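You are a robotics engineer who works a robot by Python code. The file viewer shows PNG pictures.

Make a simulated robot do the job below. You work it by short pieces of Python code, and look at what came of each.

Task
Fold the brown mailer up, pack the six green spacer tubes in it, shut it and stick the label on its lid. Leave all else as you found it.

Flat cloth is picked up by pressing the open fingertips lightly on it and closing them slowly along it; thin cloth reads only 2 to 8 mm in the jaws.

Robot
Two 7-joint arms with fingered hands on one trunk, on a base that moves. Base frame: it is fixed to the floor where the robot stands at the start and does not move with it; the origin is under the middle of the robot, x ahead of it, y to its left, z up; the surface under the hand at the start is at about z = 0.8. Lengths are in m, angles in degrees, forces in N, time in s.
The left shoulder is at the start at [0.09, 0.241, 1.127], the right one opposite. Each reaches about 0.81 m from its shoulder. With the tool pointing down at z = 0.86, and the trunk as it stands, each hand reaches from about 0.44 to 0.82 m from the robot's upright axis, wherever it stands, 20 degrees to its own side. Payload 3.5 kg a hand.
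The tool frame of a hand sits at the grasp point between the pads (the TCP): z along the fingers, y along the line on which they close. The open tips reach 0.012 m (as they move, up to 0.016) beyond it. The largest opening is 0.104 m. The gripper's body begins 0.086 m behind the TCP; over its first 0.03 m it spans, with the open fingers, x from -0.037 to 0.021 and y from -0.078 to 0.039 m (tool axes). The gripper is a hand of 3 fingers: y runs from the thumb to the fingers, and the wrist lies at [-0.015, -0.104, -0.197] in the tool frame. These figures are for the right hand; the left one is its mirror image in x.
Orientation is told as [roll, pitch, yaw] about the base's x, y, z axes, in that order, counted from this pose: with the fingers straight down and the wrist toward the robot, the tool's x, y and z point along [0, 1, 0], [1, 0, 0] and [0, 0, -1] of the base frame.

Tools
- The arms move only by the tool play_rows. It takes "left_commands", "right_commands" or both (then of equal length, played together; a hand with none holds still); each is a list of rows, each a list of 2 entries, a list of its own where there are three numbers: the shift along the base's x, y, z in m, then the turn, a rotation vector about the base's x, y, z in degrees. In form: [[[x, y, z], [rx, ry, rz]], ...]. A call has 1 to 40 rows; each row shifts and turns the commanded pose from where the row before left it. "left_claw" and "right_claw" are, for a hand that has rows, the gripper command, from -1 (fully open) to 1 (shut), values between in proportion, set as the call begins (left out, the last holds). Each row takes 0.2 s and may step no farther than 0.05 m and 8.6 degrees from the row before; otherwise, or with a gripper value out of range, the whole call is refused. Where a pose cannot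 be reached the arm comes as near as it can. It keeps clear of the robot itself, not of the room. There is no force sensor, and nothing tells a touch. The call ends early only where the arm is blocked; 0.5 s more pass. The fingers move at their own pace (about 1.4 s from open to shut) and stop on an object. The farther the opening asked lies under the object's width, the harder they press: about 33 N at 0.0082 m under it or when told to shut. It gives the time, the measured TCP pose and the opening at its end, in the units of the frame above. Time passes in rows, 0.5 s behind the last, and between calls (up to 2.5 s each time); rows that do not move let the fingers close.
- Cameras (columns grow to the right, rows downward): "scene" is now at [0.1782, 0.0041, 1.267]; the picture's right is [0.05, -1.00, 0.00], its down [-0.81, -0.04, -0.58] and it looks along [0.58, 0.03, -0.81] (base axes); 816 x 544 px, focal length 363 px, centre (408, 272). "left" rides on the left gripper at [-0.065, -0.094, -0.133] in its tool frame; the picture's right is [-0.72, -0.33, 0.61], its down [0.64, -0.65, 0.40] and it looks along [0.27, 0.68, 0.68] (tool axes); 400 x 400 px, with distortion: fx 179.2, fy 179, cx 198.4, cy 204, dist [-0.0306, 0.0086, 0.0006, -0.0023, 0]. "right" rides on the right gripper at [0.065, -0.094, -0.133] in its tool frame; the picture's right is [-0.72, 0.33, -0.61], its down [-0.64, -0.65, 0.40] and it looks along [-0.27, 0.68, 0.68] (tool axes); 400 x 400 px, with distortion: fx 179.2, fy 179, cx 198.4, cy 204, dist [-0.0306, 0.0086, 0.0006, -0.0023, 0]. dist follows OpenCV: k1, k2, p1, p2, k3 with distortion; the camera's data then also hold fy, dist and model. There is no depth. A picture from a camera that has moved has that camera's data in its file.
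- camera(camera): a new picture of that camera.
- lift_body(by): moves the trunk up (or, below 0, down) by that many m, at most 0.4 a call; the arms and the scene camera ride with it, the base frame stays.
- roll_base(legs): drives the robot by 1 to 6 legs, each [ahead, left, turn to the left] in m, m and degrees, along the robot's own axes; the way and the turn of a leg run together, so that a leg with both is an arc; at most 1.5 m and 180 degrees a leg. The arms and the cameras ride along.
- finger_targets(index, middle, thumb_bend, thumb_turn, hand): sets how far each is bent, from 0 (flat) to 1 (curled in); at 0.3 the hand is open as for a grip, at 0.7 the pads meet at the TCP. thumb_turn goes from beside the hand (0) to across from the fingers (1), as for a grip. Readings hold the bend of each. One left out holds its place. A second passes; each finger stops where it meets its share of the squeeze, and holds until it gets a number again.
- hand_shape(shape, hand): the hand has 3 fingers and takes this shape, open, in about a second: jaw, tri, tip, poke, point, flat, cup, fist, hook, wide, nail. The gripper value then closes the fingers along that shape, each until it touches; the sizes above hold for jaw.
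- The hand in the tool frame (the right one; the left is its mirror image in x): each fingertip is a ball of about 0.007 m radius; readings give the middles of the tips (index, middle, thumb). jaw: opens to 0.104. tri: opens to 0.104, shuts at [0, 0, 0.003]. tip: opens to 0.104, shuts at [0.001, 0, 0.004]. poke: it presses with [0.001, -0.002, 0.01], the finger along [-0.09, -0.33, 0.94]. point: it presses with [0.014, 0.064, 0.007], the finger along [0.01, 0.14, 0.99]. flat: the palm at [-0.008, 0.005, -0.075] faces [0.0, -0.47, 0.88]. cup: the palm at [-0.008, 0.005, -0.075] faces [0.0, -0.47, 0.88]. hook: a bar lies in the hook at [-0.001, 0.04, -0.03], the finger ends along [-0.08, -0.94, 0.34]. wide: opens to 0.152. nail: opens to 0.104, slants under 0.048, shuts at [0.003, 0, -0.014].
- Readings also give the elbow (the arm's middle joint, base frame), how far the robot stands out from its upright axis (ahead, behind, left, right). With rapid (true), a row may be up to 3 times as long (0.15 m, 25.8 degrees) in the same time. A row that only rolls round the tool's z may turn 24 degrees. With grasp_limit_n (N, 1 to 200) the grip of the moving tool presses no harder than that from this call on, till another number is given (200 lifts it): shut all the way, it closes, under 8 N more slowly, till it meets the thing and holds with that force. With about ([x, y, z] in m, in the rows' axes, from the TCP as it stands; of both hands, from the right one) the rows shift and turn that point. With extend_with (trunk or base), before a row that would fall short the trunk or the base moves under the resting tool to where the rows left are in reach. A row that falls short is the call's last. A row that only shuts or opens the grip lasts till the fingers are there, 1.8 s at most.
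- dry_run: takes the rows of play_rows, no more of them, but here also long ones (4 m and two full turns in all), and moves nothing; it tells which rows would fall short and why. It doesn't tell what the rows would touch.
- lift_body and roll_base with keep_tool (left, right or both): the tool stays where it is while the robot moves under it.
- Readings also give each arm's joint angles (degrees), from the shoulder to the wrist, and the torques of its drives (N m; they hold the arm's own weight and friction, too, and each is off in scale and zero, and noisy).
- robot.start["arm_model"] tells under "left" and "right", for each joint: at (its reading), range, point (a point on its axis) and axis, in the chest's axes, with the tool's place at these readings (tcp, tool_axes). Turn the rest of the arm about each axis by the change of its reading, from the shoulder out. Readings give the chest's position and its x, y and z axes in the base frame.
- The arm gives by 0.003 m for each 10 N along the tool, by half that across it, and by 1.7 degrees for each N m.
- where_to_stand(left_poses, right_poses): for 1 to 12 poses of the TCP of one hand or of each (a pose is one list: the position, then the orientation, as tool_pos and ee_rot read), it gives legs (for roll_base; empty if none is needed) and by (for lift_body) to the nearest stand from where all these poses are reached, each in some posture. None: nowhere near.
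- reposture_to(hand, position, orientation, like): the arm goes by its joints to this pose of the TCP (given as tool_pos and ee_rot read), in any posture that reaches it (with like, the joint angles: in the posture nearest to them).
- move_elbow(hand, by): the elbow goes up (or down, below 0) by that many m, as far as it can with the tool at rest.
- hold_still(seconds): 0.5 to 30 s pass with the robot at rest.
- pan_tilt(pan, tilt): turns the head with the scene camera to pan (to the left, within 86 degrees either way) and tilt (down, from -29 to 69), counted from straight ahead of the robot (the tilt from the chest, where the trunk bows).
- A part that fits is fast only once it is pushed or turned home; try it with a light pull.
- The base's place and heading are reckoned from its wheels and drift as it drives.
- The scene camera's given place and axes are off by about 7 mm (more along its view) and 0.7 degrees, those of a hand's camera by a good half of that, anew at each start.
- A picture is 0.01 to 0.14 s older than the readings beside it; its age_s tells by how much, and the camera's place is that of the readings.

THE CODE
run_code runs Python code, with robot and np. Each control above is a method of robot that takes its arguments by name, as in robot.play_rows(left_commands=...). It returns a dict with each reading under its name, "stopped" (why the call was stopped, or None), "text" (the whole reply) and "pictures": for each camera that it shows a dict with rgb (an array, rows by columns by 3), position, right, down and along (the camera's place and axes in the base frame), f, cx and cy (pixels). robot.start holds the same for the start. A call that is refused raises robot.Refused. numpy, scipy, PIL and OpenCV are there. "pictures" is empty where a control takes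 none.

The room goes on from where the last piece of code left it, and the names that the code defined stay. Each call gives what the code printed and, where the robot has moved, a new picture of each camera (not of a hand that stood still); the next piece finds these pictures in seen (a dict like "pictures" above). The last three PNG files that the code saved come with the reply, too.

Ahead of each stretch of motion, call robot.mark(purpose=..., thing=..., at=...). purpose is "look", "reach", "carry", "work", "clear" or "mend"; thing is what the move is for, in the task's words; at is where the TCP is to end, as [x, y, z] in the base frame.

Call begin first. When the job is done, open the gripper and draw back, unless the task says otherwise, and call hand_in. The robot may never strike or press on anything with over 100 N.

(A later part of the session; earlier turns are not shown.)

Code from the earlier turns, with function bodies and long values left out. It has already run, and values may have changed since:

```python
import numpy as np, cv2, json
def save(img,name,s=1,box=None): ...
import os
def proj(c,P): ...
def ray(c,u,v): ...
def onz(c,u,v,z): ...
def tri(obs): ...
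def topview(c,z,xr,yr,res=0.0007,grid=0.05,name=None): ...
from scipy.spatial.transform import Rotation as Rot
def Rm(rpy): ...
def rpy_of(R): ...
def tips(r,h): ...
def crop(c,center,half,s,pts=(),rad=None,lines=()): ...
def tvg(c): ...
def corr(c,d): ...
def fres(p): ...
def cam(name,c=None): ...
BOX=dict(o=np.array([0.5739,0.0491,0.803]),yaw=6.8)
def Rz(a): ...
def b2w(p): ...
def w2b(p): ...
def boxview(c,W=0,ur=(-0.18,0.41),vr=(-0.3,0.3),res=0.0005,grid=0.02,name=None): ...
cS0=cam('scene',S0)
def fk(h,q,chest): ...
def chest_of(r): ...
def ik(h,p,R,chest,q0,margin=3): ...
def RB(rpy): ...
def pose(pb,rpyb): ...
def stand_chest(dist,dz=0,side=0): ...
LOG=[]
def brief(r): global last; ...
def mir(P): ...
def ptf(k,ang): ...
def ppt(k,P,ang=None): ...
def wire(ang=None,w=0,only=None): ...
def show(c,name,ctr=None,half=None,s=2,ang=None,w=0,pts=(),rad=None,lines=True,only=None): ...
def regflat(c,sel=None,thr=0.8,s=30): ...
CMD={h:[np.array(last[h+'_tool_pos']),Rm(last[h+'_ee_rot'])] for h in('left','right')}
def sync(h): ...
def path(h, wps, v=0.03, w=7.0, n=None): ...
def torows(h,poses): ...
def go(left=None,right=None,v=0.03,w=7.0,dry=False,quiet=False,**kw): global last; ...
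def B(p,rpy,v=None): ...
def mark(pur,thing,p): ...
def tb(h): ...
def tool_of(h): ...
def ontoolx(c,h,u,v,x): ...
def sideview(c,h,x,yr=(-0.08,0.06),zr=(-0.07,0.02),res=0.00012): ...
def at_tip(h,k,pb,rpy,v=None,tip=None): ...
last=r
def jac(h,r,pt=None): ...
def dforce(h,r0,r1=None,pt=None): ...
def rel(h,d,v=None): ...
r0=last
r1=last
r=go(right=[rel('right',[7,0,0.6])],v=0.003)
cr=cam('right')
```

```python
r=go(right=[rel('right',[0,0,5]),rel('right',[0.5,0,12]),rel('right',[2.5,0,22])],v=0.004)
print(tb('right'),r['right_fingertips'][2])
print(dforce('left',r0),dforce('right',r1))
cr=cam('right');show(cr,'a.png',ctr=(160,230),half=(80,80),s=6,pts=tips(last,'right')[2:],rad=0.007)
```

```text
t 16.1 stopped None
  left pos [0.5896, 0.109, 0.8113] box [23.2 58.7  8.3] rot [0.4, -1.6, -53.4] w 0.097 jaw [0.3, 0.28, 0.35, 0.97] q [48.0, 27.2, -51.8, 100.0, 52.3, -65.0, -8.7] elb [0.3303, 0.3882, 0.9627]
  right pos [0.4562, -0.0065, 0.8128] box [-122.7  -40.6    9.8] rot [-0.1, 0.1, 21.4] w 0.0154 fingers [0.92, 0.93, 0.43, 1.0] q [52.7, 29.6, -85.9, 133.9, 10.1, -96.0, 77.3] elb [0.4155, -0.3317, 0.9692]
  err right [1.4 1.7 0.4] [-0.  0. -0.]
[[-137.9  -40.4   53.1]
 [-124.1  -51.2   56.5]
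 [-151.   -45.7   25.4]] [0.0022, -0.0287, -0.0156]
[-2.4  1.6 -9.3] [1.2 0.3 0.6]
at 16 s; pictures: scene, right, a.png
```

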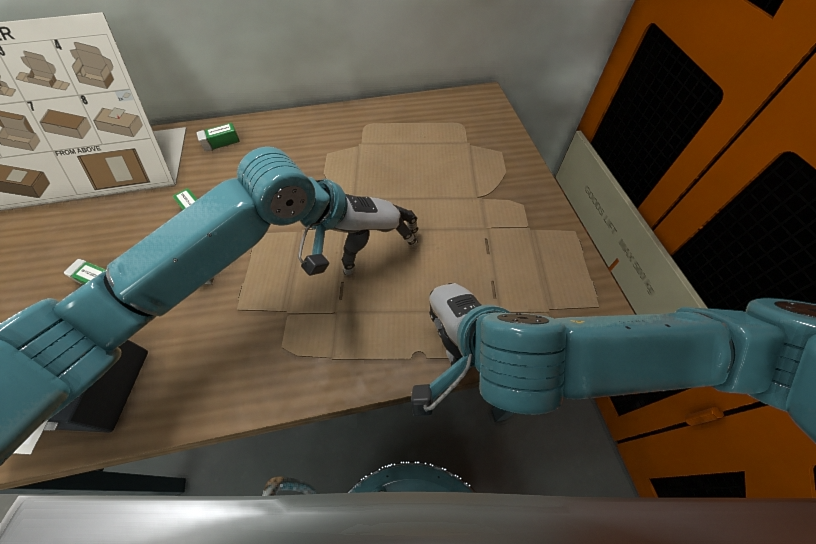

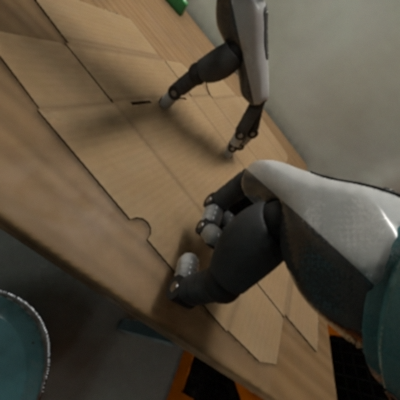

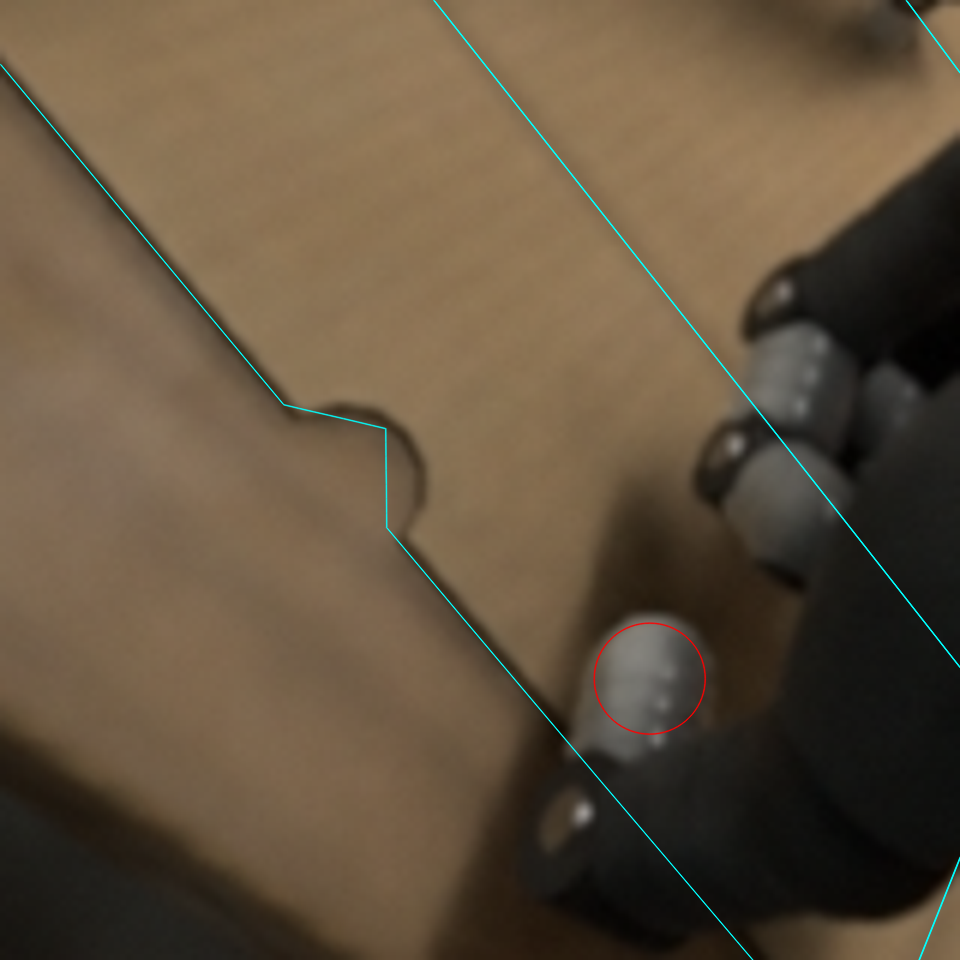

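```python
print(sorted(os.listdir('pics'))[-20:])
print([ (r['t'],list(r['pictures'])) for r in LOG])
cs=cam('scene');cl=cam('left')
print(regflat(cs),regflat(cl),regflat(cr))
print(last['left_fingertips'],tb('left'))
```

```text
['027_right.json', '027_right.png', '027_scene.json', '027_scene.png', '029_right.json', '029_right.png', '030_left.json', '030_left.png', '030_right.json', '030_right.png', '030_scene.json', '030_scene.png', '032_right.json', '032_right.png', '033_left.json', '033_left.png', '033_right.json', '033_right.png', '033_scene.json', '033_scene.png']
[(2.6, []), (4.2, []), (7.4, []), (8.9, []), (11.5, []), (12.4, []), (13.3, []), (14.4, []), (16.1, [])]
{'n': 10, 'du': np.float64(1.8), 'dv': np.float64(-0.9), 'yaw': np.float64(0.51), 'scale': np.float64(0.9997)} {'n': 6, 'du': np.float64(0.2), 'dv': np.float64(-2.3), 'yaw': np.float64(0.54), 'scale': np.float64(1.0013)} {'n': 6, 'du': np.float64(2.4), 'dv': np.float64(-1.4), 'yaw': np.float64(0.63), 'scale': np.float64(1.0069)}
[[-0.0061, 0.058, 0.003], [0.0111, 0.0623, 0.0026], [0.0004, -0.0599, 0.0009]] [[ 46.9   5.3   6.9]
 [ 64.   10.2   7.5]
 [ -6.3 110.7   5.7]]
at 18 s; pictures: none, as the robot has not moved
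```

```python
def rebase(du,dv,dyaw):
    BOX['o']=b2w([du/1000,dv/1000,0]);BOX['yaw']+=dyaw
rebase(1.6,-1.3,0.53)
mark("mend","brown mailer: get the nail under the front wall",b2w([-0.135,-0.03,-0.008]))
TH=[0.002,-0.028,-0.015]
sync('right');r1=last
O=[0,-8,30]
r=go(left=[rel('left',[0,0,-5])],right=[at_tip('right',2,[-164,-45,14],O,tip=TH),at_tip('right',2,[-163,-45,6],O,0.004,tip=TH),at_tip('right',2,[-160,-45,2.5],O,0.003,tip=TH)],v=0.015)
print(tb('right')[2],r['right_fingertips'][2],dforce('left',r0),dforce('right',r1))
r=go(right=[at_tip('right',2,[-148,-45,2.5],O,0.006,tip=TH)])
print(tb('right')[2],r['right_fingertips'][2],dforce('left',r0),dforce('right',r1))
cr=cam('right');show(cr,'a.png',ctr=(160,230),half=(80,80),s=6,pts=tips(last,'right')[2:],rad=0.007)
print(regflat(cam('scene')))
```

```text
t 20.4 stopped None
  left pos [0.5902, 0.1071, 0.813] box [22.5 57.8 10. ] rot [0.6, -1.8, -53.4] w 0.094 jaw [0.3, 0.32, 0.38, 0.97] q [48.1, 26.9, -51.8, 99.8, 52.2, -64.9, -8.9] elb [0.3255, 0.3842, 0.9582]
  right pos [0.4478, -0.0029, 0.797] box [-132.5  -33.5   -6. ] rot [0.1, -8.0, 37.1] w 0.0156 fingers [0.92, 0.93, 0.44, 1.0] q [52.7, 36.8, -94.0, 135.2, -0.6, -77.5, 70.9] elb [0.4054, -0.3672, 0.9778]
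  err left [ 2.6 -3.4 11.7] [-0.9 -1.2  0. ]
  err right [ 0.7 -1.7  2.5] [ 0.1  0.1 -0.1]
[-160.1  -46.9    5.5] [0.0022, -0.0287, -0.0156] [  0.4  -1.9 -19.8] [ 3.7  2.4 -7.4]
t 21.4 stopped None
  left pos [0.5901, 0.1073, 0.8131] box [22.5 58.  10.1] rot [0.7, -1.6, -53.4] w 0.0944 jaw [0.3, 0.31, 0.38, 0.98] q [48.1, 26.9, -51.8, 99.8, 52.2, -64.9, -8.9] elb [0.3255, 0.3842, 0.9582]
  right pos [0.4538, 0.0003, 0.7966] box [-126.1  -31.1   -6.4] rot [0.2, -7.4, 37.2] w 0.0175 fingers [0.92, 0.93, 0.41, 1.0] q [53.7, 36.9, -92.9, 134.1, 2.0, -76.3, 70.1] elb [0.4096, -0.3697, 0.9822]
  err right [-5.   0.7  2.1] [-0.2  0.6  0. ]
[-155.3  -43.2    4.2] [0.0041, -0.0297, -0.0145] [ -0.9  -2.5 -19. ] [ 17.4   5.9 -12.3]
{'n': 12, 'du': np.float64(2.3), 'dv': np.float64(0.2), 'yaw': np.float64(0.59), 'scale': np.float64(0.999)}
at 22 s; pictures: scene, right, a.png
```

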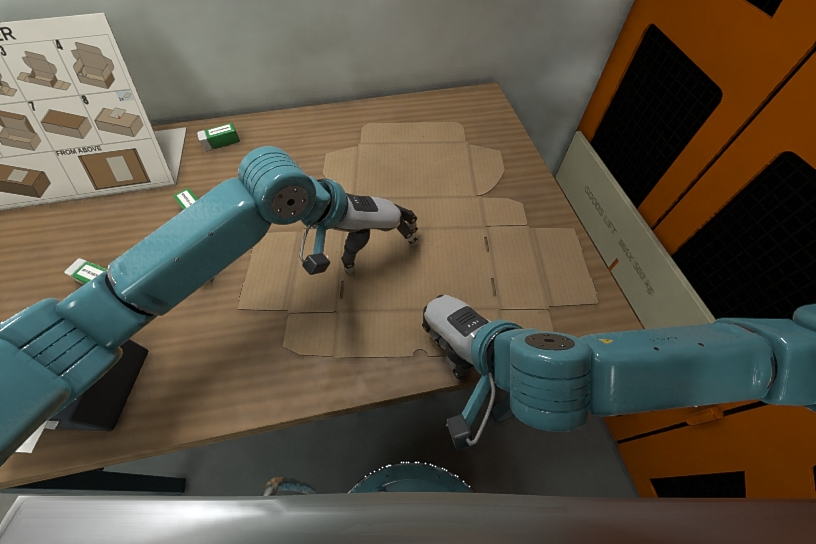

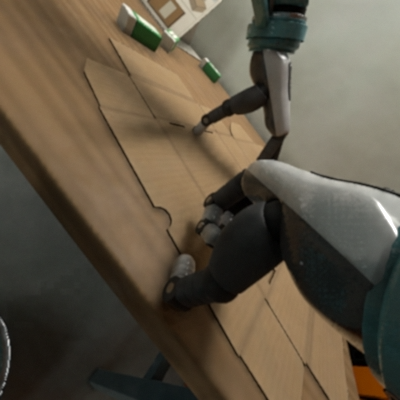

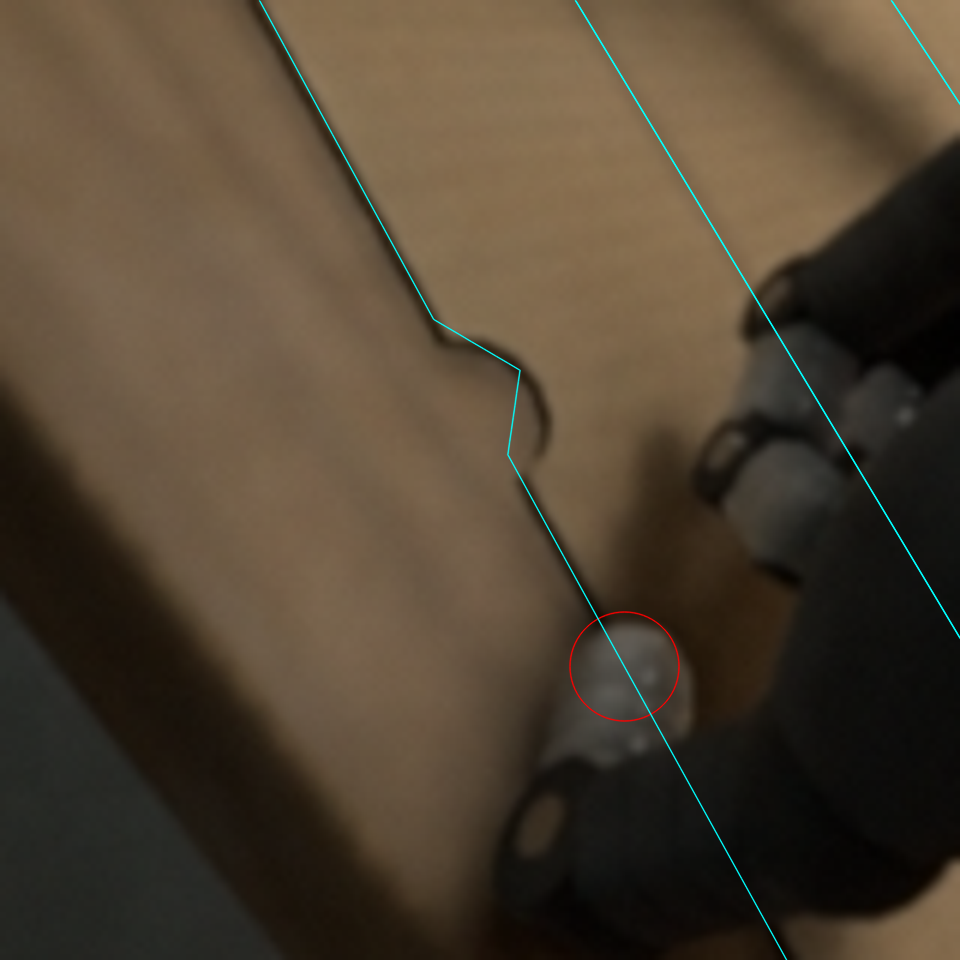

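```python
mark("work","brown mailer: fold the front wall up",b2w([-0.02,-0.03,0.045]))
r=go(right=[at_tip('right',2,[-145,-45,15],O,0.007,tip=TH)])
print(tb('right')[2],r['right_fingertips'][2],dforce('left',r0),dforce('right',r1))
cr=cam('right');show(cr,'a.png',ctr=(160,230),half=(80,80),s=6,pts=tips(last,'right')[2:],rad=0.007)
print(regflat(cam('scene')))
```

```text
t 22.9 stopped None
  left pos [0.5917, 0.1067, 0.8122] box [24.  57.2  9.2] rot [0.6, -1.2, -53.4] w 0.0944 jaw [0.3, 0.29, 0.38, 0.98] q [48.5, 26.7, -52.0, 99.5, 52.2, -65.4, -8.8] elb [0.3272, 0.3825, 0.962]
  right pos [0.4593, -0.0022, 0.8044] box [-121.   -34.2    1.4] rot [0.2, -7.8, 37.1] w 0.0183 fingers [0.92, 0.93, 0.4, 1.0] q [54.4, 37.2, -92.0, 134.9, 3.0, -76.8, 69.6] elb [0.4108, -0.3672, 0.9849]
  err right [-2.8 -2.4 -2.6] [ 0.   0.3 -0.1]
[-150.9  -47.1   10.9] [0.0038, -0.0307, -0.0138] [ -2.2  -1.7 -16.9] [12.   4.8 -0.4]
{'n': 12, 'du': np.float64(5.9), 'dv': np.float64(-0.2), 'yaw': np.float64(1.65), 'scale': np.float64(0.9995)}
at 23 s; pictures: scene, right, a.png
```

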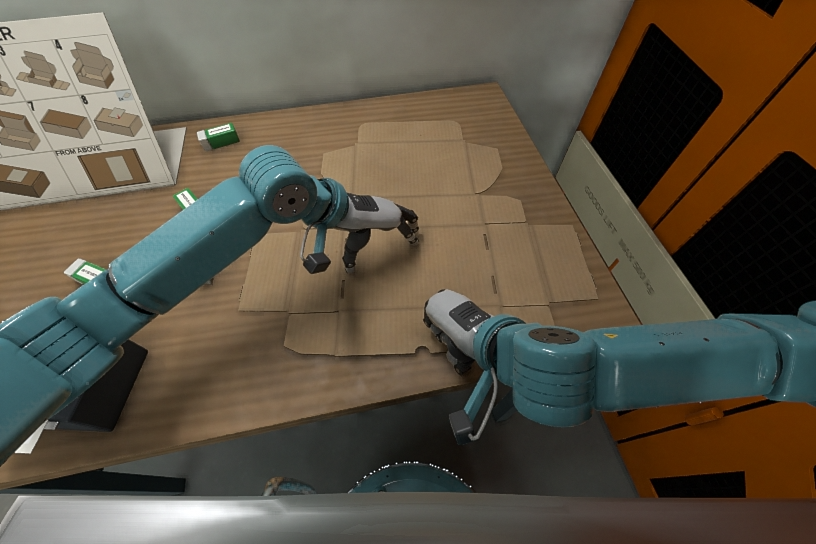

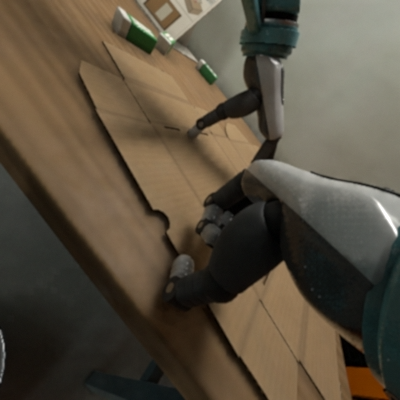

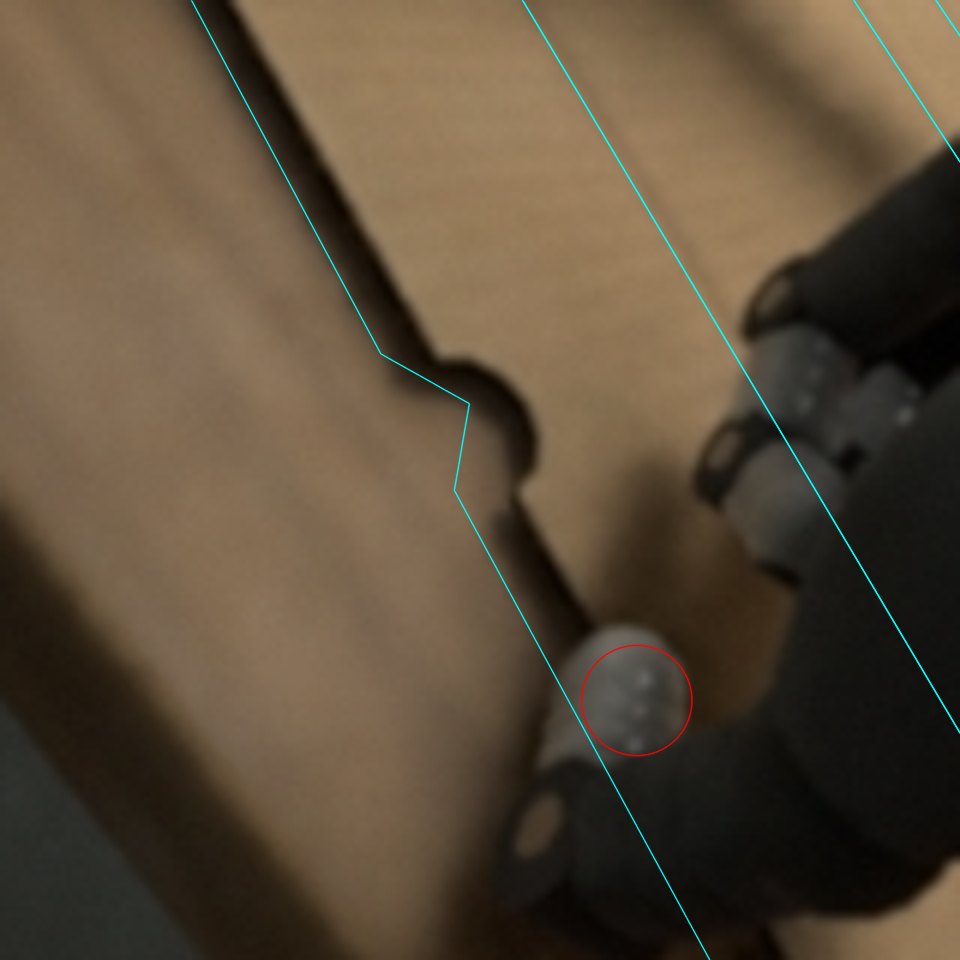

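```python
def arcF(phi,rad,hu=-70.5,V=-45): return [hu-rad*np.cos(np.radians(phi)),V,-1.5+rad*np.sin(np.radians(phi))]
wp=[]
for phi in np.arange(20,111,7.5):
    s=np.clip((phi-35)/60,0,1)
    wp.append(at_tip('right',2,arcF(phi,73.5+1.5*s),[0,-8+14*s,30-28*s],0.011,tip=TH))
ch=chest_of(last);q=np.array(last['right_joint angles']);bad=0
for x in wp[::2]:
    q,e=ik('right',x[0],x[1],ch,q,margin=1);bad=max(bad,e)
print(bad,q.round())
if bad<3:
    r=go(right=wp)
    print(tb('right')[2],r['right_fingertips'][2],dforce('left',r0),dforce('right',r1))
    cs=cam('scene');cr=cam('right');cl=cam('left');print(regflat(cs))
```

```text
0.0007492992971142689 [ 65.  25. -74. 116.  31. -96.  76.]
t 28.4 stopped None
  left pos [0.5922, 0.1085, 0.8134] box [24.7 59.  10.4] rot [0.6, -1.6, -53.4] w 0.094 jaw [0.3, 0.3, 0.38, 0.97] q [48.3, 26.7, -51.9, 99.6, 52.2, -65.0, -8.9] elb [0.328, 0.3824, 0.9605]
  right pos [0.5643, -0.001, 0.8533] box [-16.7 -46.2  50.3] rot [0.3, 5.9, 9.1] w 0.0154 fingers [0.92, 0.93, 0.43, 1.0] q [64.8, 25.1, -74.4, 116.1, 31.0, -96.2, 76.2] elb [0.4634, -0.3045, 1.013]
  err right [ 1.8 -0.1 -0.8] [ 0.3 -0.1 -0.1]
[-43.2 -45.3  67.9] [0.0019, -0.0281, -0.0148] [ -1.9  -0.2 -17.9] [ 0.3 -0.4  1.7]
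{'n': 7, 'du': np.float64(7.1), 'dv': np.float64(-0.2), 'yaw': np.float64(2.11), 'scale': np.float64(0.9997)}
at 29 s; pictures: scene, right
```

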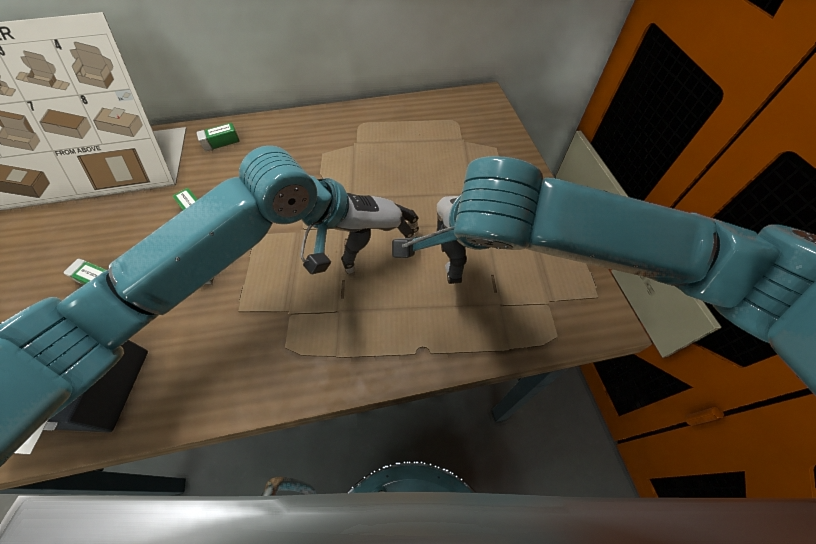

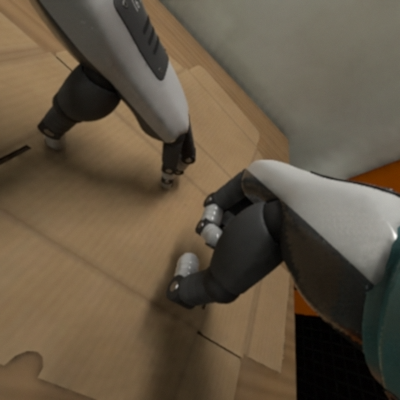

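```python
rebase(7.1,-0.2,2.11)
show(cs,'a.png',ctr=(420,300),half=(190,80),s=4)
show(cr,'b.png',s=3)
def edgeprof(c,k,P0,P1,angs,base={}):
    out=[]
    g=cv2.GaussianBlur(c['rgb'][...,1].astype(np.float32),(0,0),0.6)
    for a in angs:
        uv=proj(c,b2w(ppt(k,np.linspace(P0,P1,40),{**base,k:a}))).astype(np.float32)
        out.append(cv2.remap(g,uv[None,:,0],uv[None,:,1],cv2.INTER_LINEAR).mean())
    return np.array(out)
an=np.arange(-6,30,1.5)
print(np.c_[an,edgeprof(cs,'F',(-151.7,20,-1.5),(-151.7,120,-1.5),an),edgeprof(cr,'F',(-151.7,15,-1.5),(-151.7,28,-1.5),an)].round(0))
```

```text
[[ -6.  75.  16.]
 [ -4.  73.  10.]
 [ -3.  71.   5.]
 [ -2.  70.   1.]
 [  0.  77.   0.]
 [  2.  91.   0.]
 [  3. 102.   0.]
 [  4. 106.   0.]
 [  6. 106.   0.]
 [  8. 105.   0.]
 [  9. 104.   0.]
 [ 10. 103.   0.]
 [ 12. 103.   0.]
 [ 14. 102.   0.]
 [ 15. 102.   0.]
 [ 16. 101.   0.]
 [ 18. 101.   0.]
 [ 20. 100.   0.]
 [ 21. 100.   0.]
 [ 22. 100.   0.]
 [ 24.  99.   0.]
 [ 26.  98.   0.]
 [ 27.  98.   0.]
 [ 28.  98.   0.]]
at 29 s; pictures: a.png, b.png
```

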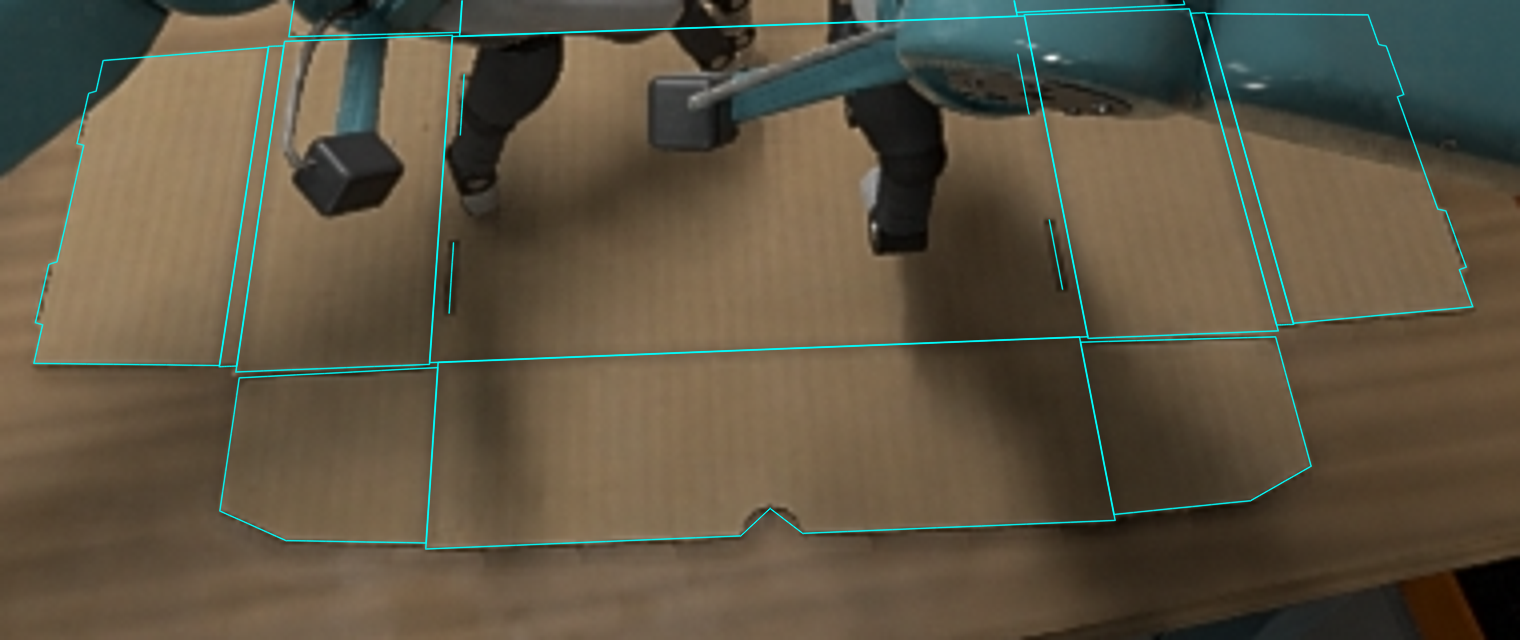

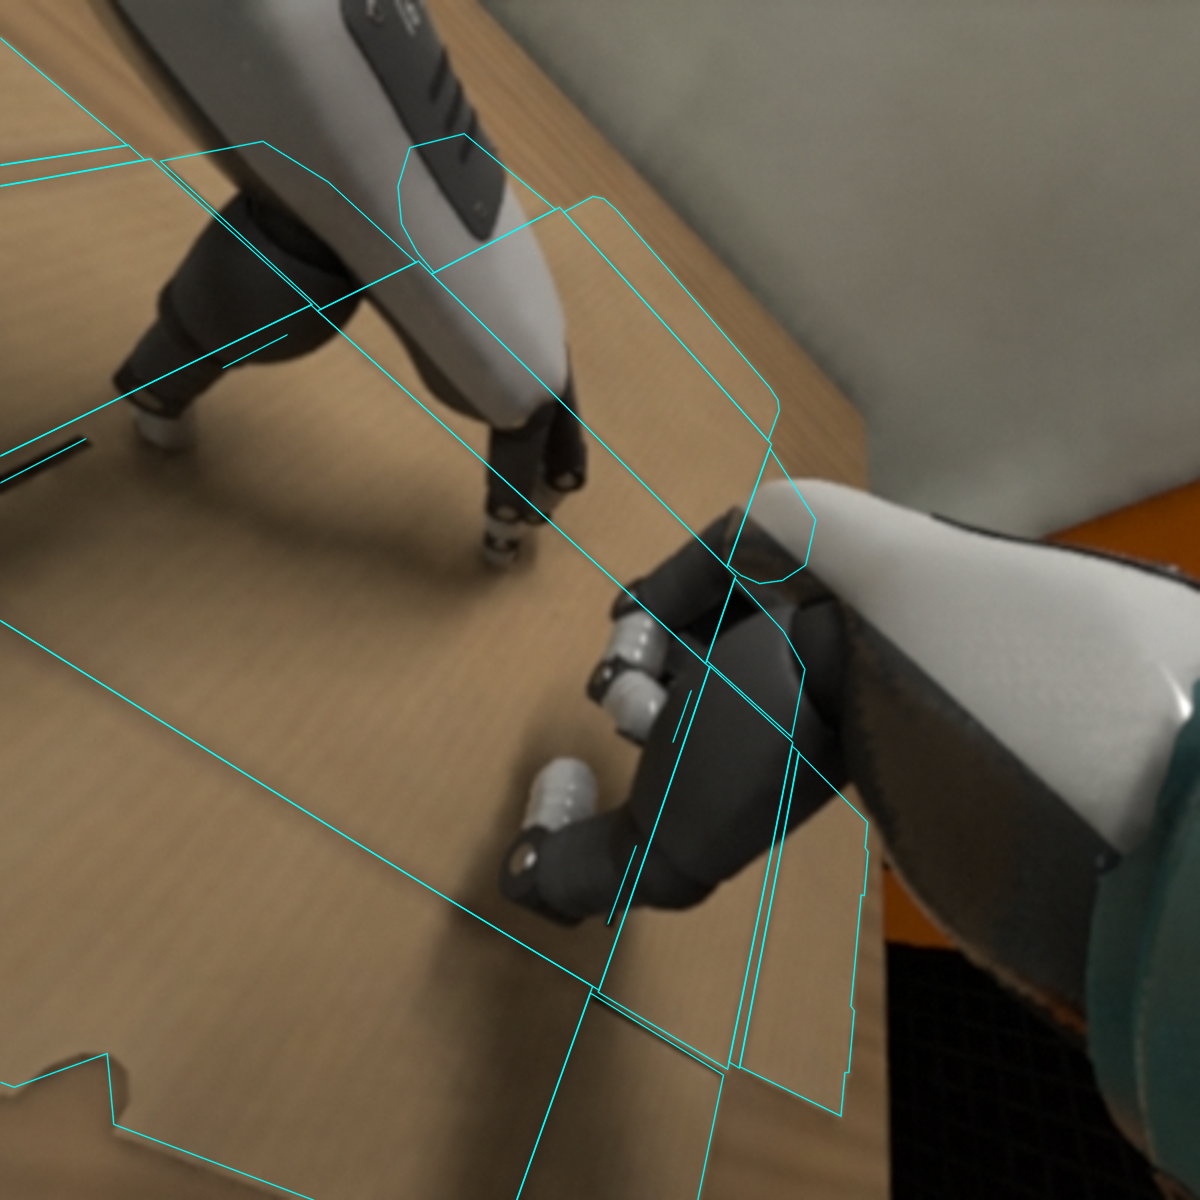

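```python
def rows_go(h,poses,other=None,**kw):
    # one row per pose
    d={h+'_commands':torows(h,poses)}
    r=robot.play_rows(**d,**kw);CMD[h]=list(poses[-1][:2]);brief(r)
    e=np.array(r[h+'_tool_pos'])-CMD[h][0];print('  err',(e@Rz(BOX['yaw'])*1000).round(1))
    if r['stopped']: print(r['text'][:500])
    return r
def plan(h,wps,v=0.03,w=7.0,start=None):
    keep=CMD[h]
    if start is not None: CMD[h]=list(start[:2])
    ps=path(h,wps,v,w);CMD[h]=keep;return ps
mark("mend","brown mailer: fold the front wall up",b2w([-0.02,-0.045,0.05]))
O=[0,-8,30]
T=lambda p,o,v=None: at_tip('right',2,p,o,v,tip=TH)
ps=plan('right',[T([-150,-45,35],[0,-6,26]),T([-164,-45,14],O,0.015),T([-163,-45,6],O,0.006)],v=0.035)
ps+=[T([-161,-45,2.5],O),T([-158,-45,2.0],O),T([-152,-45,2.0],O),T([-148,-45,2.3],O)]
for phi,o in [(13,[0,-10,30]),(30,[0,-10,29]),(48,[0,-8,25]),(65,[0,-5,19]),(81,[0,-1,13]),(96,[0,2,7]),(110,[0,5,2])]:
    ps.append(T(arcF(phi,73.5 if phi<70 else 74,hu=-73.5),o))
r=rows_go('right',ps)
print(tb('right')[2],dforce('left',r0),dforce('right',r1))
cs=cam('scene');cr=cam('right');print(regflat(cs))
```

```text
t 34.0 stopped None
  left pos [0.5913, 0.1074, 0.8135] box [18.7 57.5 10.5] rot [0.6, -1.5, -53.1] w 0.0922 jaw [0.3, 0.31, 0.38, 0.97] q [48.3, 26.9, -51.8, 99.8, 52.0, -65.2, -8.5] elb [0.3281, 0.3828, 0.9614]
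  right pos [0.569, -0.0021, 0.8527] box [-21.  -46.9  49.7] rot [0.1, 5.0, 11.1] w 0.0154 fingers [0.92, 0.93, 0.43, 1.0] q [66.0, 26.1, -75.7, 115.8, 31.2, -93.4, 74.9] elb [0.4633, -0.307, 1.0183]
  err [ 0.6 -0.9 -1. ]
[-47.7 -45.9  66.9] [ -1.9  -3.3 -19.1] [ 0.6 -0.5  1.1]
{'n': 8, 'du': np.float64(3.5), 'dv': np.float64(0.6), 'yaw': np.float64(1.22), 'scale': np.float64(0.9993)}
at 34 s; pictures: scene, right
```

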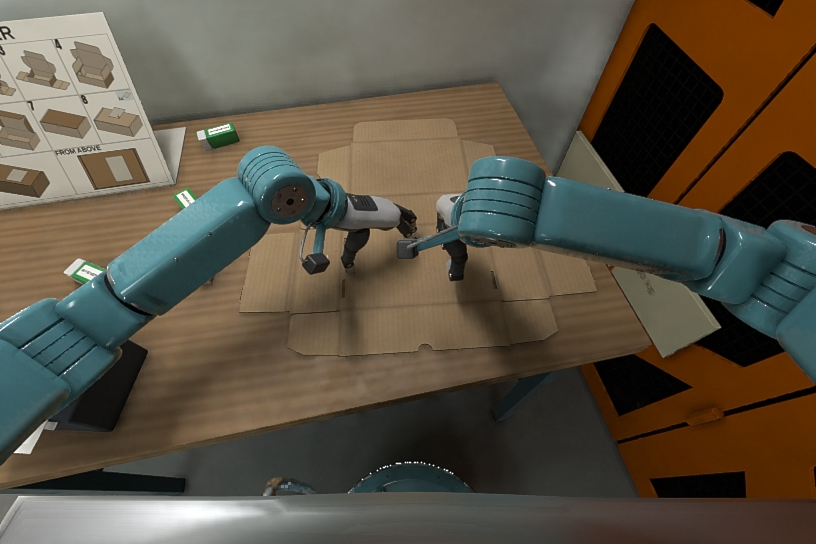

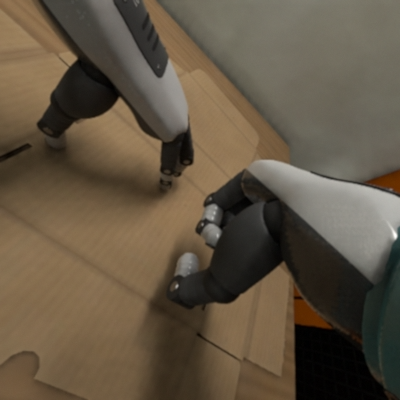

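```python
rebase(3.5,0.6,1.22)
show(cs,'a.png',ctr=(440,250),half=(230,150),s=3)
print(BOX)
# table edges from the corrected pictures
E=[onz(cs,u,v,0.8) for u,v in [(652,344),(498,82)]]
print(E)
topview(cs,0.8,(0.25,1.15),(-0.4,0.5),res=0.0008,name='b.png')
```

```text
{'o': array([0.58548954, 0.04876642, 0.803     ]), 'yaw': 10.520000000000001}
[array([ 0.48633535, -0.30321316,  0.8       ]), array([ 1.12565261, -0.08904164,  0.8       ])]
at 34 s; pictures: a.png, b.png
```

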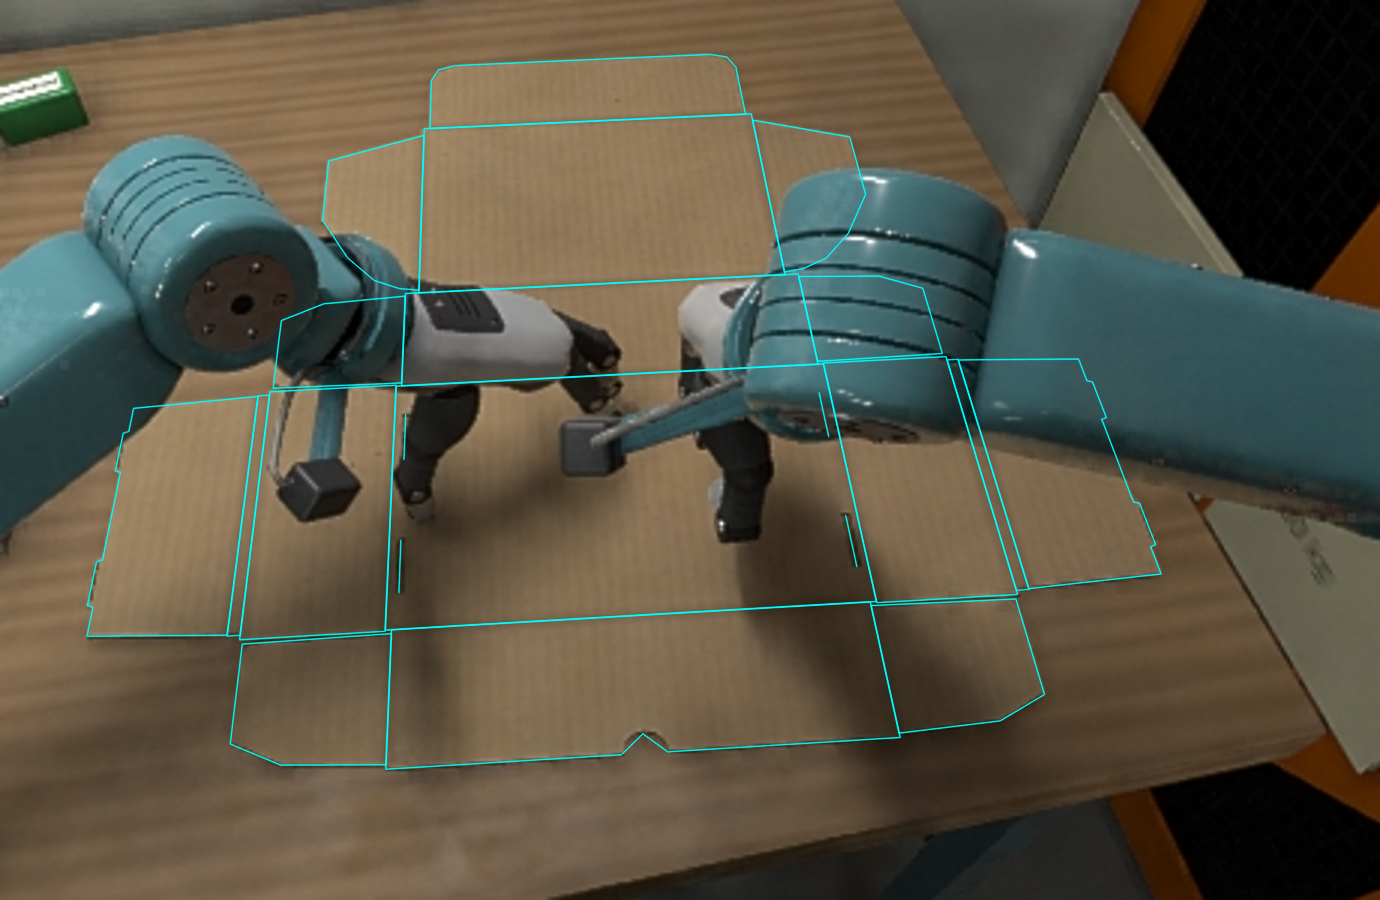

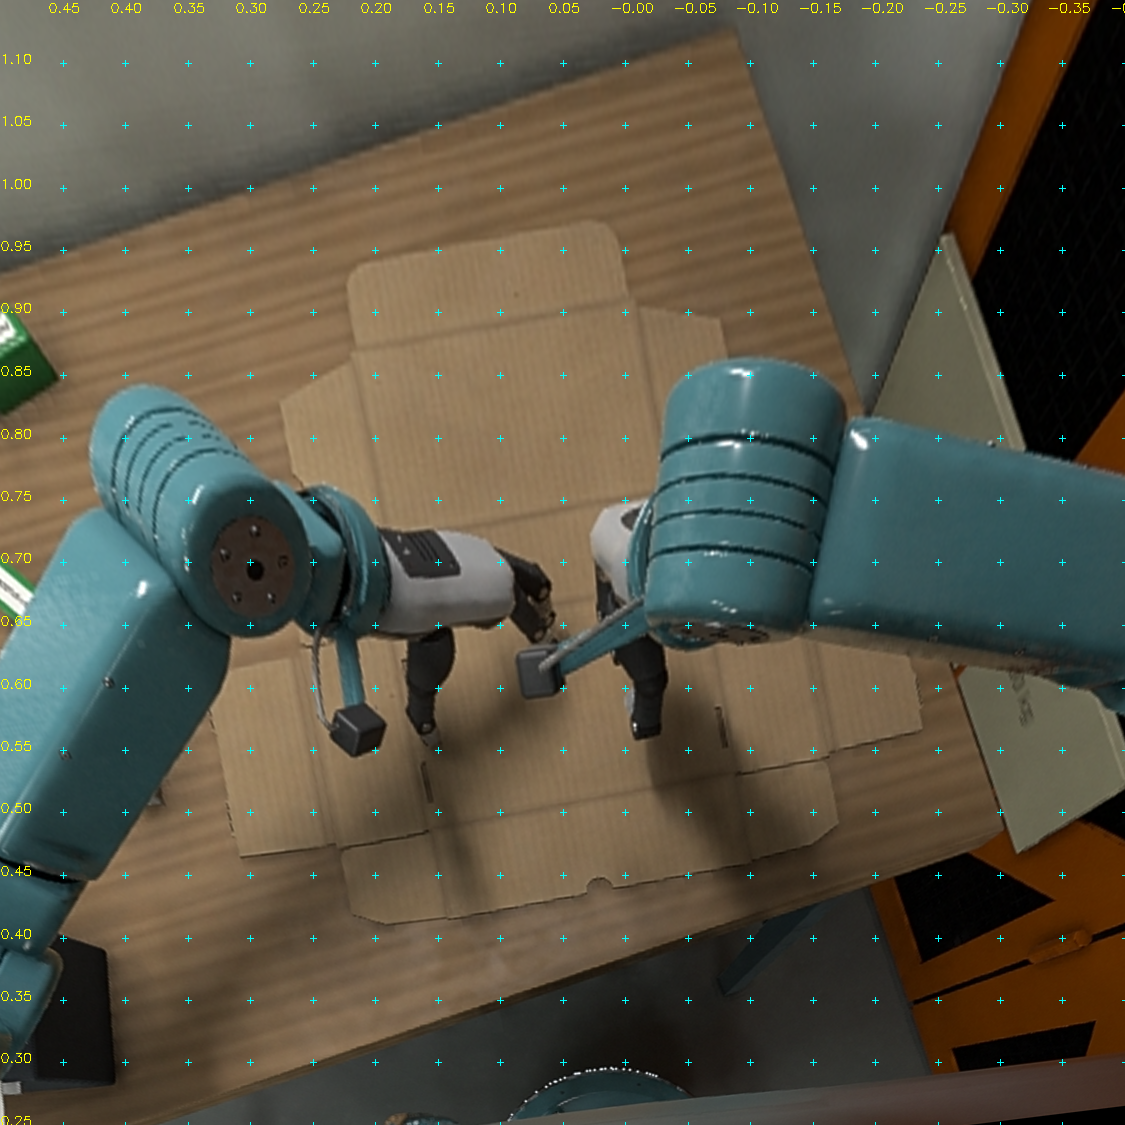

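```python
TO=np.array([0.4863,-0.3032,0.8]);TY=18.5
def w2t(p): return (np.array(p,float)-TO)@Rz(TY)
def t2w(p): return TO+np.array(p,float)@Rz(TY).T
for n,o in dict(handle=[(cS0,688,380),(cs,705,416)],win=[(cS0,671,353),(cs,692,390)]).items():
    p,e=tri(o);print(n,p.round(3),w2t(p).round(3),e)
mark("look","floor and cabinet on the right",last['right_tool_pos'])
r=robot.pan_tilt(pan=-70,tilt=62);last=r
c2=cam('scene')
im=topview(c2,0.0,(-0.7,0.9),(-1.0,0.3),res=0.002,grid=0.1,name='a.png')
```

```text
handle [ 0.484 -0.594  0.466] [-0.095 -0.275 -0.334] [array([ 0.1, -0. ]), array([-0.1, -0. ])]
win [ 0.513 -0.528  0.539] [-0.046 -0.222 -0.261] [array([ 0.9, -0.1]), array([-1., -0.])]
at 36 s; pictures: scene, a.png
```

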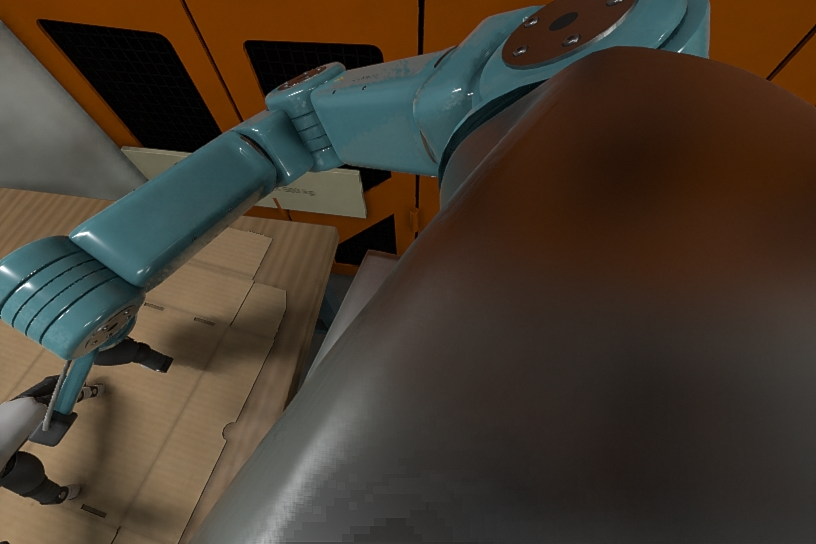

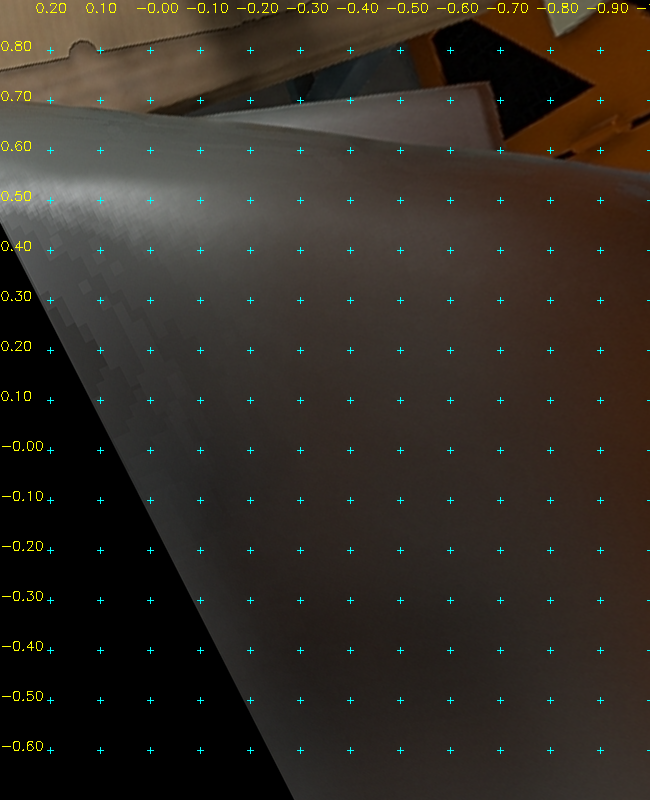

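```python
for n,o in dict(sign1=[(cS0,645,328),(cs,665,355),(c2,366,217)],sign2=[(cS0,691,290),(cs,719,326),(c2,359,170)],sign3=[(cS0,546,124),(cs,578,131),(c2,122,149)],handle=[(cS0,688,380),(cs,705,416),(c2,413,220)],wtop=[(cS0,604,17),(cs,653,23),(c2,40,20)]).items():
    p,e=tri(o);print(n,p.round(3),w2t(p).round(3),e)
BOXnow=dict(BOX)
BOX['o']=t2w([0.13,0.163,0.003])
cp,cR=chest_of(last);rx,ry,rh=last['robot x, y, heading']
CH0=(Rz(-rh)@(cp-[rx,ry,0]),Rz(-rh)@cR)
def chest_at(x,y,h): return np.array([x,y,0])+Rz(h)@CH0[0],Rz(h)@CH0[1]
cand=[('right',[-125,-50,-25],[0,5,10]),('right',[-100,-50,30],[0,5,10]),('right',[-20,-50,50],[0,5,0]),('right',[260,-150,-20],[0,-5,0]),('right',[200,-150,140],[0,0,0]),('right',[50,-150,190],[0,10,10]),('right',[-60,-150,160],[0,20,20]),('right',[-60,-150,160],[0,0,60]),
('right',[0,-240,-20],[0,0,90]),('right',[0,-240,-20],[0,0,70]),('right',[0,-100,140],[0,0,80]),('right',[90,-190,40],[0,0,60]),('right',[-90,-190,40],[0,0,60]),('left',[0,240,10],[0,0,-25]),('left',[20,60,10],[0,0,-60])]
for dist,side in[(0.49,0.07),(0.43,0.07)]:
    o=b2w([-dist,side,0]);ch=chest_at(o[0],o[1],6.9);print(dist,side,o.round(3),w2t(o).round(3))
    for h,p,oo in cand:
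        q,e=ik(h,*B(p,oo),ch,np.array(last[h+'_joint angles']),margin=1)
        pts=fk(h,q,ch)[2];print(' ',h,p,oo,q.round(0),round(e,1),'elbowT',w2t(pts[3]).round(2),'wristY',w2t(pts[5])[1].round(2))
BOX.update(BOXnow)
```

```text
sign1 [ 0.621 -0.555  0.445] [ 0.048 -0.281 -0.355] [array([ 0. , -0.1]), array([-0.8,  1. ]), array([-0.4, -0.9])]
sign2 [ 0.641 -0.586  0.591] [ 0.056 -0.317 -0.209] [array([0.8, 0.2]), array([-0.2, -0.3]), array([-0.2,  0.4])]
sign3 [ 1.191 -0.347  0.635] [ 0.654 -0.265 -0.165] [array([0.2, 0.2]), array([-0.2,  0.4]), array([-0.8, -0.4])]
handle [ 0.478 -0.579  0.486] [-0.095 -0.259 -0.314] [array([-0.5, -0.8]), array([-0.6,  0.2]), array([ 0.6, -0.3])]
wtop [ 1.174 -0.392  0.92 ] [ 0.624 -0.303  0.12 ] [array([0.2, 0.2]), array([-0.3,  0.5]), array([-0.9, -0.6])]
0.49 0.07 [ 0.063 -0.128  0.803] [-0.346  0.3    0.003]
  right [-125, -50, -25] [0, 5, 10] [ 55.  40. -86. 129.  18. -83.  75.] 0.0 elbowT [-0.18 -0.15  0.19] wristY 0.11
  right [-100, -50, 30] [0, 5, 10] [ 61.  39. -79. 131.  28. -88.  72.] 0.0 elbowT [-0.16 -0.15  0.22] wristY 0.11
  right [-20, -50, 50] [0, 5, 0] [ 66.  32. -74. 116.  33. -90.  71.] 0.0 elbowT [-0.12 -0.13  0.23] wristY 0.11
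  right [260, -150, -20] [0, -5, 0] [ 77.   1. -67.  11.  54. -28.  14.] 15.2 elbowT [-0.04  0.02  0.26] wristY -0.02
  right [200, -150, 140] [0, 0, 0] [ 83.  22. -63.  62.  48. -69.  32.] 0.0 elbowT [-0.06 -0.09  0.3 ] wristY -0.01
  right [50, -150, 190] [0, 10, 10] [ 81.  39. -57. 100.  61. -92.  37.] 0.0 elbowT [-0.12 -0.16  0.3 ] wristY -0.01
  right [-60, -150, 160] [0, 20, 20] [ 75.  47. -57. 118.  71. -97.  39.] 0.0 elbowT [-0.16 -0.19  0.29] wristY 0.0
  right [-60, -150, 160] [0, 0, 60] [ 60.  58. -43. 120.  86. -74. -11.] 0.0 elbowT [-0.22 -0.22  0.27] wristY -0.07
  right [0, -240, -20] [0, 0, 90] [ 53.  42. -44.  68.  92. -82. -83.] 0.0 elbowT [-0.18 -0.17  0.21] wristY -0.18
  right [0, -240, -20] [0, 0, 70] [ 49.  49. -47.  80.  93. -65. -62.] 0.0 elbowT [-0.22 -0.19  0.22] wristY -0.17
  right [0, -100, 140] [0, 0, 80] [ 65.  37. -46.  97.  87. -84. -37.] 0.0 elbowT [-0.14 -0.16  0.24] wristY -0.04
  right [90, -190, 40] [0, 0, 60] [ 61.  34. -43.  69.  79. -71. -47.] 0.0 elbowT [-0.14 -0.14  0.22] wristY -0.13
  right [-90, -190, 40] [0, 0, 60] [ 53.  70. -62. 119.  84. -48. -24.] 0.0 elbowT [-0.28 -0.24  0.28] wristY -0.1
  left [0, 240, 10] [0, 0, -25] [ 29.  42. -34. 118.  33. -72.  24.] 0.0 elbowT [-0.08  0.69  0.15] wristY 0.47
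  left [20, 60, 10] [0, 0, -60] [ 51.  20. -53.  94.  48. -67.  -3.] 0.0 elbowT [-0.    0.56  0.16] wristY 0.32
0.43 0.07 [ 0.122 -0.117  0.803] [-0.286  0.292  0.003]
  right [-125, -50, -25] [0, 5, 10] [ 51.  41. -91. 138.  10. -90.  80.] 0.0 elbowT [-0.14 -0.16  0.18] wristY 0.11
  right [-100, -50, 30] [0, 5, 10] [ 58.  40. -84. 142.  22. -95.  78.] 0.0 elbowT [-0.11 -0.16  0.2 ] wristY 0.11
  right [-20, -50, 50] [0, 5, 0] [ 63.  35. -76. 129.  30. -96.  78.] 0.0 elbowT [-0.08 -0.15  0.22] wristY 0.11
  right [260, -150, -20] [0, -5, 0] [ 71.  20. -74.  53.  39. -43.  41.] 0.0 elbowT [-0.02 -0.09  0.24] wristY -0.02
  right [200, -150, 140] [0, 0, 0] [ 79.  33. -64.  85.  47. -75.  43.] 0.0 elbowT [-0.04 -0.15  0.29] wristY -0.01
  right [50, -150, 190] [0, 10, 10] [ 78.  46. -56. 116.  64. -95.  45.] 0.0 elbowT [-0.09 -0.2   0.3 ] wristY -0.01
  right [-60, -150, 160] [0, 20, 20] [ 74.  54. -57. 132.  74. -97.  47.] 0.0 elbowT [-0.13 -0.22  0.3 ] wristY 0.0
  right [-60, -150, 160] [0, 0, 60] [ 63.  70. -50. 134.  88. -64.  -5.] 0.0 elbowT [-0.21 -0.25  0.31] wristY -0.07
  right [0, -240, -20] [0, 0, 90] [ 48.  55. -52.  87. 100. -72. -78.] 0.0 elbowT [-0.18 -0.21  0.23] wristY -0.18
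  right [0, -240, -20] [0, 0, 70] [ 39.  59. -45.  96.  93. -60. -57.] 0.0 elbowT [-0.21 -0.22  0.23] wristY -0.17
  right [0, -100, 140] [0, 0, 80] [ 62.  46. -47. 113.  89. -79. -29.] 0.0 elbowT [-0.12 -0.19  0.25] wristY -0.04
  right [90, -190, 40] [0, 0, 60] [ 54.  46. -46.  89.  82. -66. -38.] 0.0 elbowT [-0.13 -0.19  0.22] wristY -0.13
  right [-90, -190, 40] [0, 0, 60] [ 58.  81. -75. 131.  79. -39. -18.] 0.0 elbowT [-0.26 -0.26  0.32] wristY -0.1
  left [0, 240, 10] [0, 0, -25] [ 18.  45. -31. 130.  28. -74.  28.] 0.0 elbowT [-0.06  0.7   0.15] wristY 0.47
  left [20, 60, 10] [0, 0, -60] [ 45.  23. -54. 108.  41. -71.   5.] 0.0 elbowT [0.03 0.57 0.14] wristY 0.32
at 36 s; pictures: none, as the robot has not moved
```

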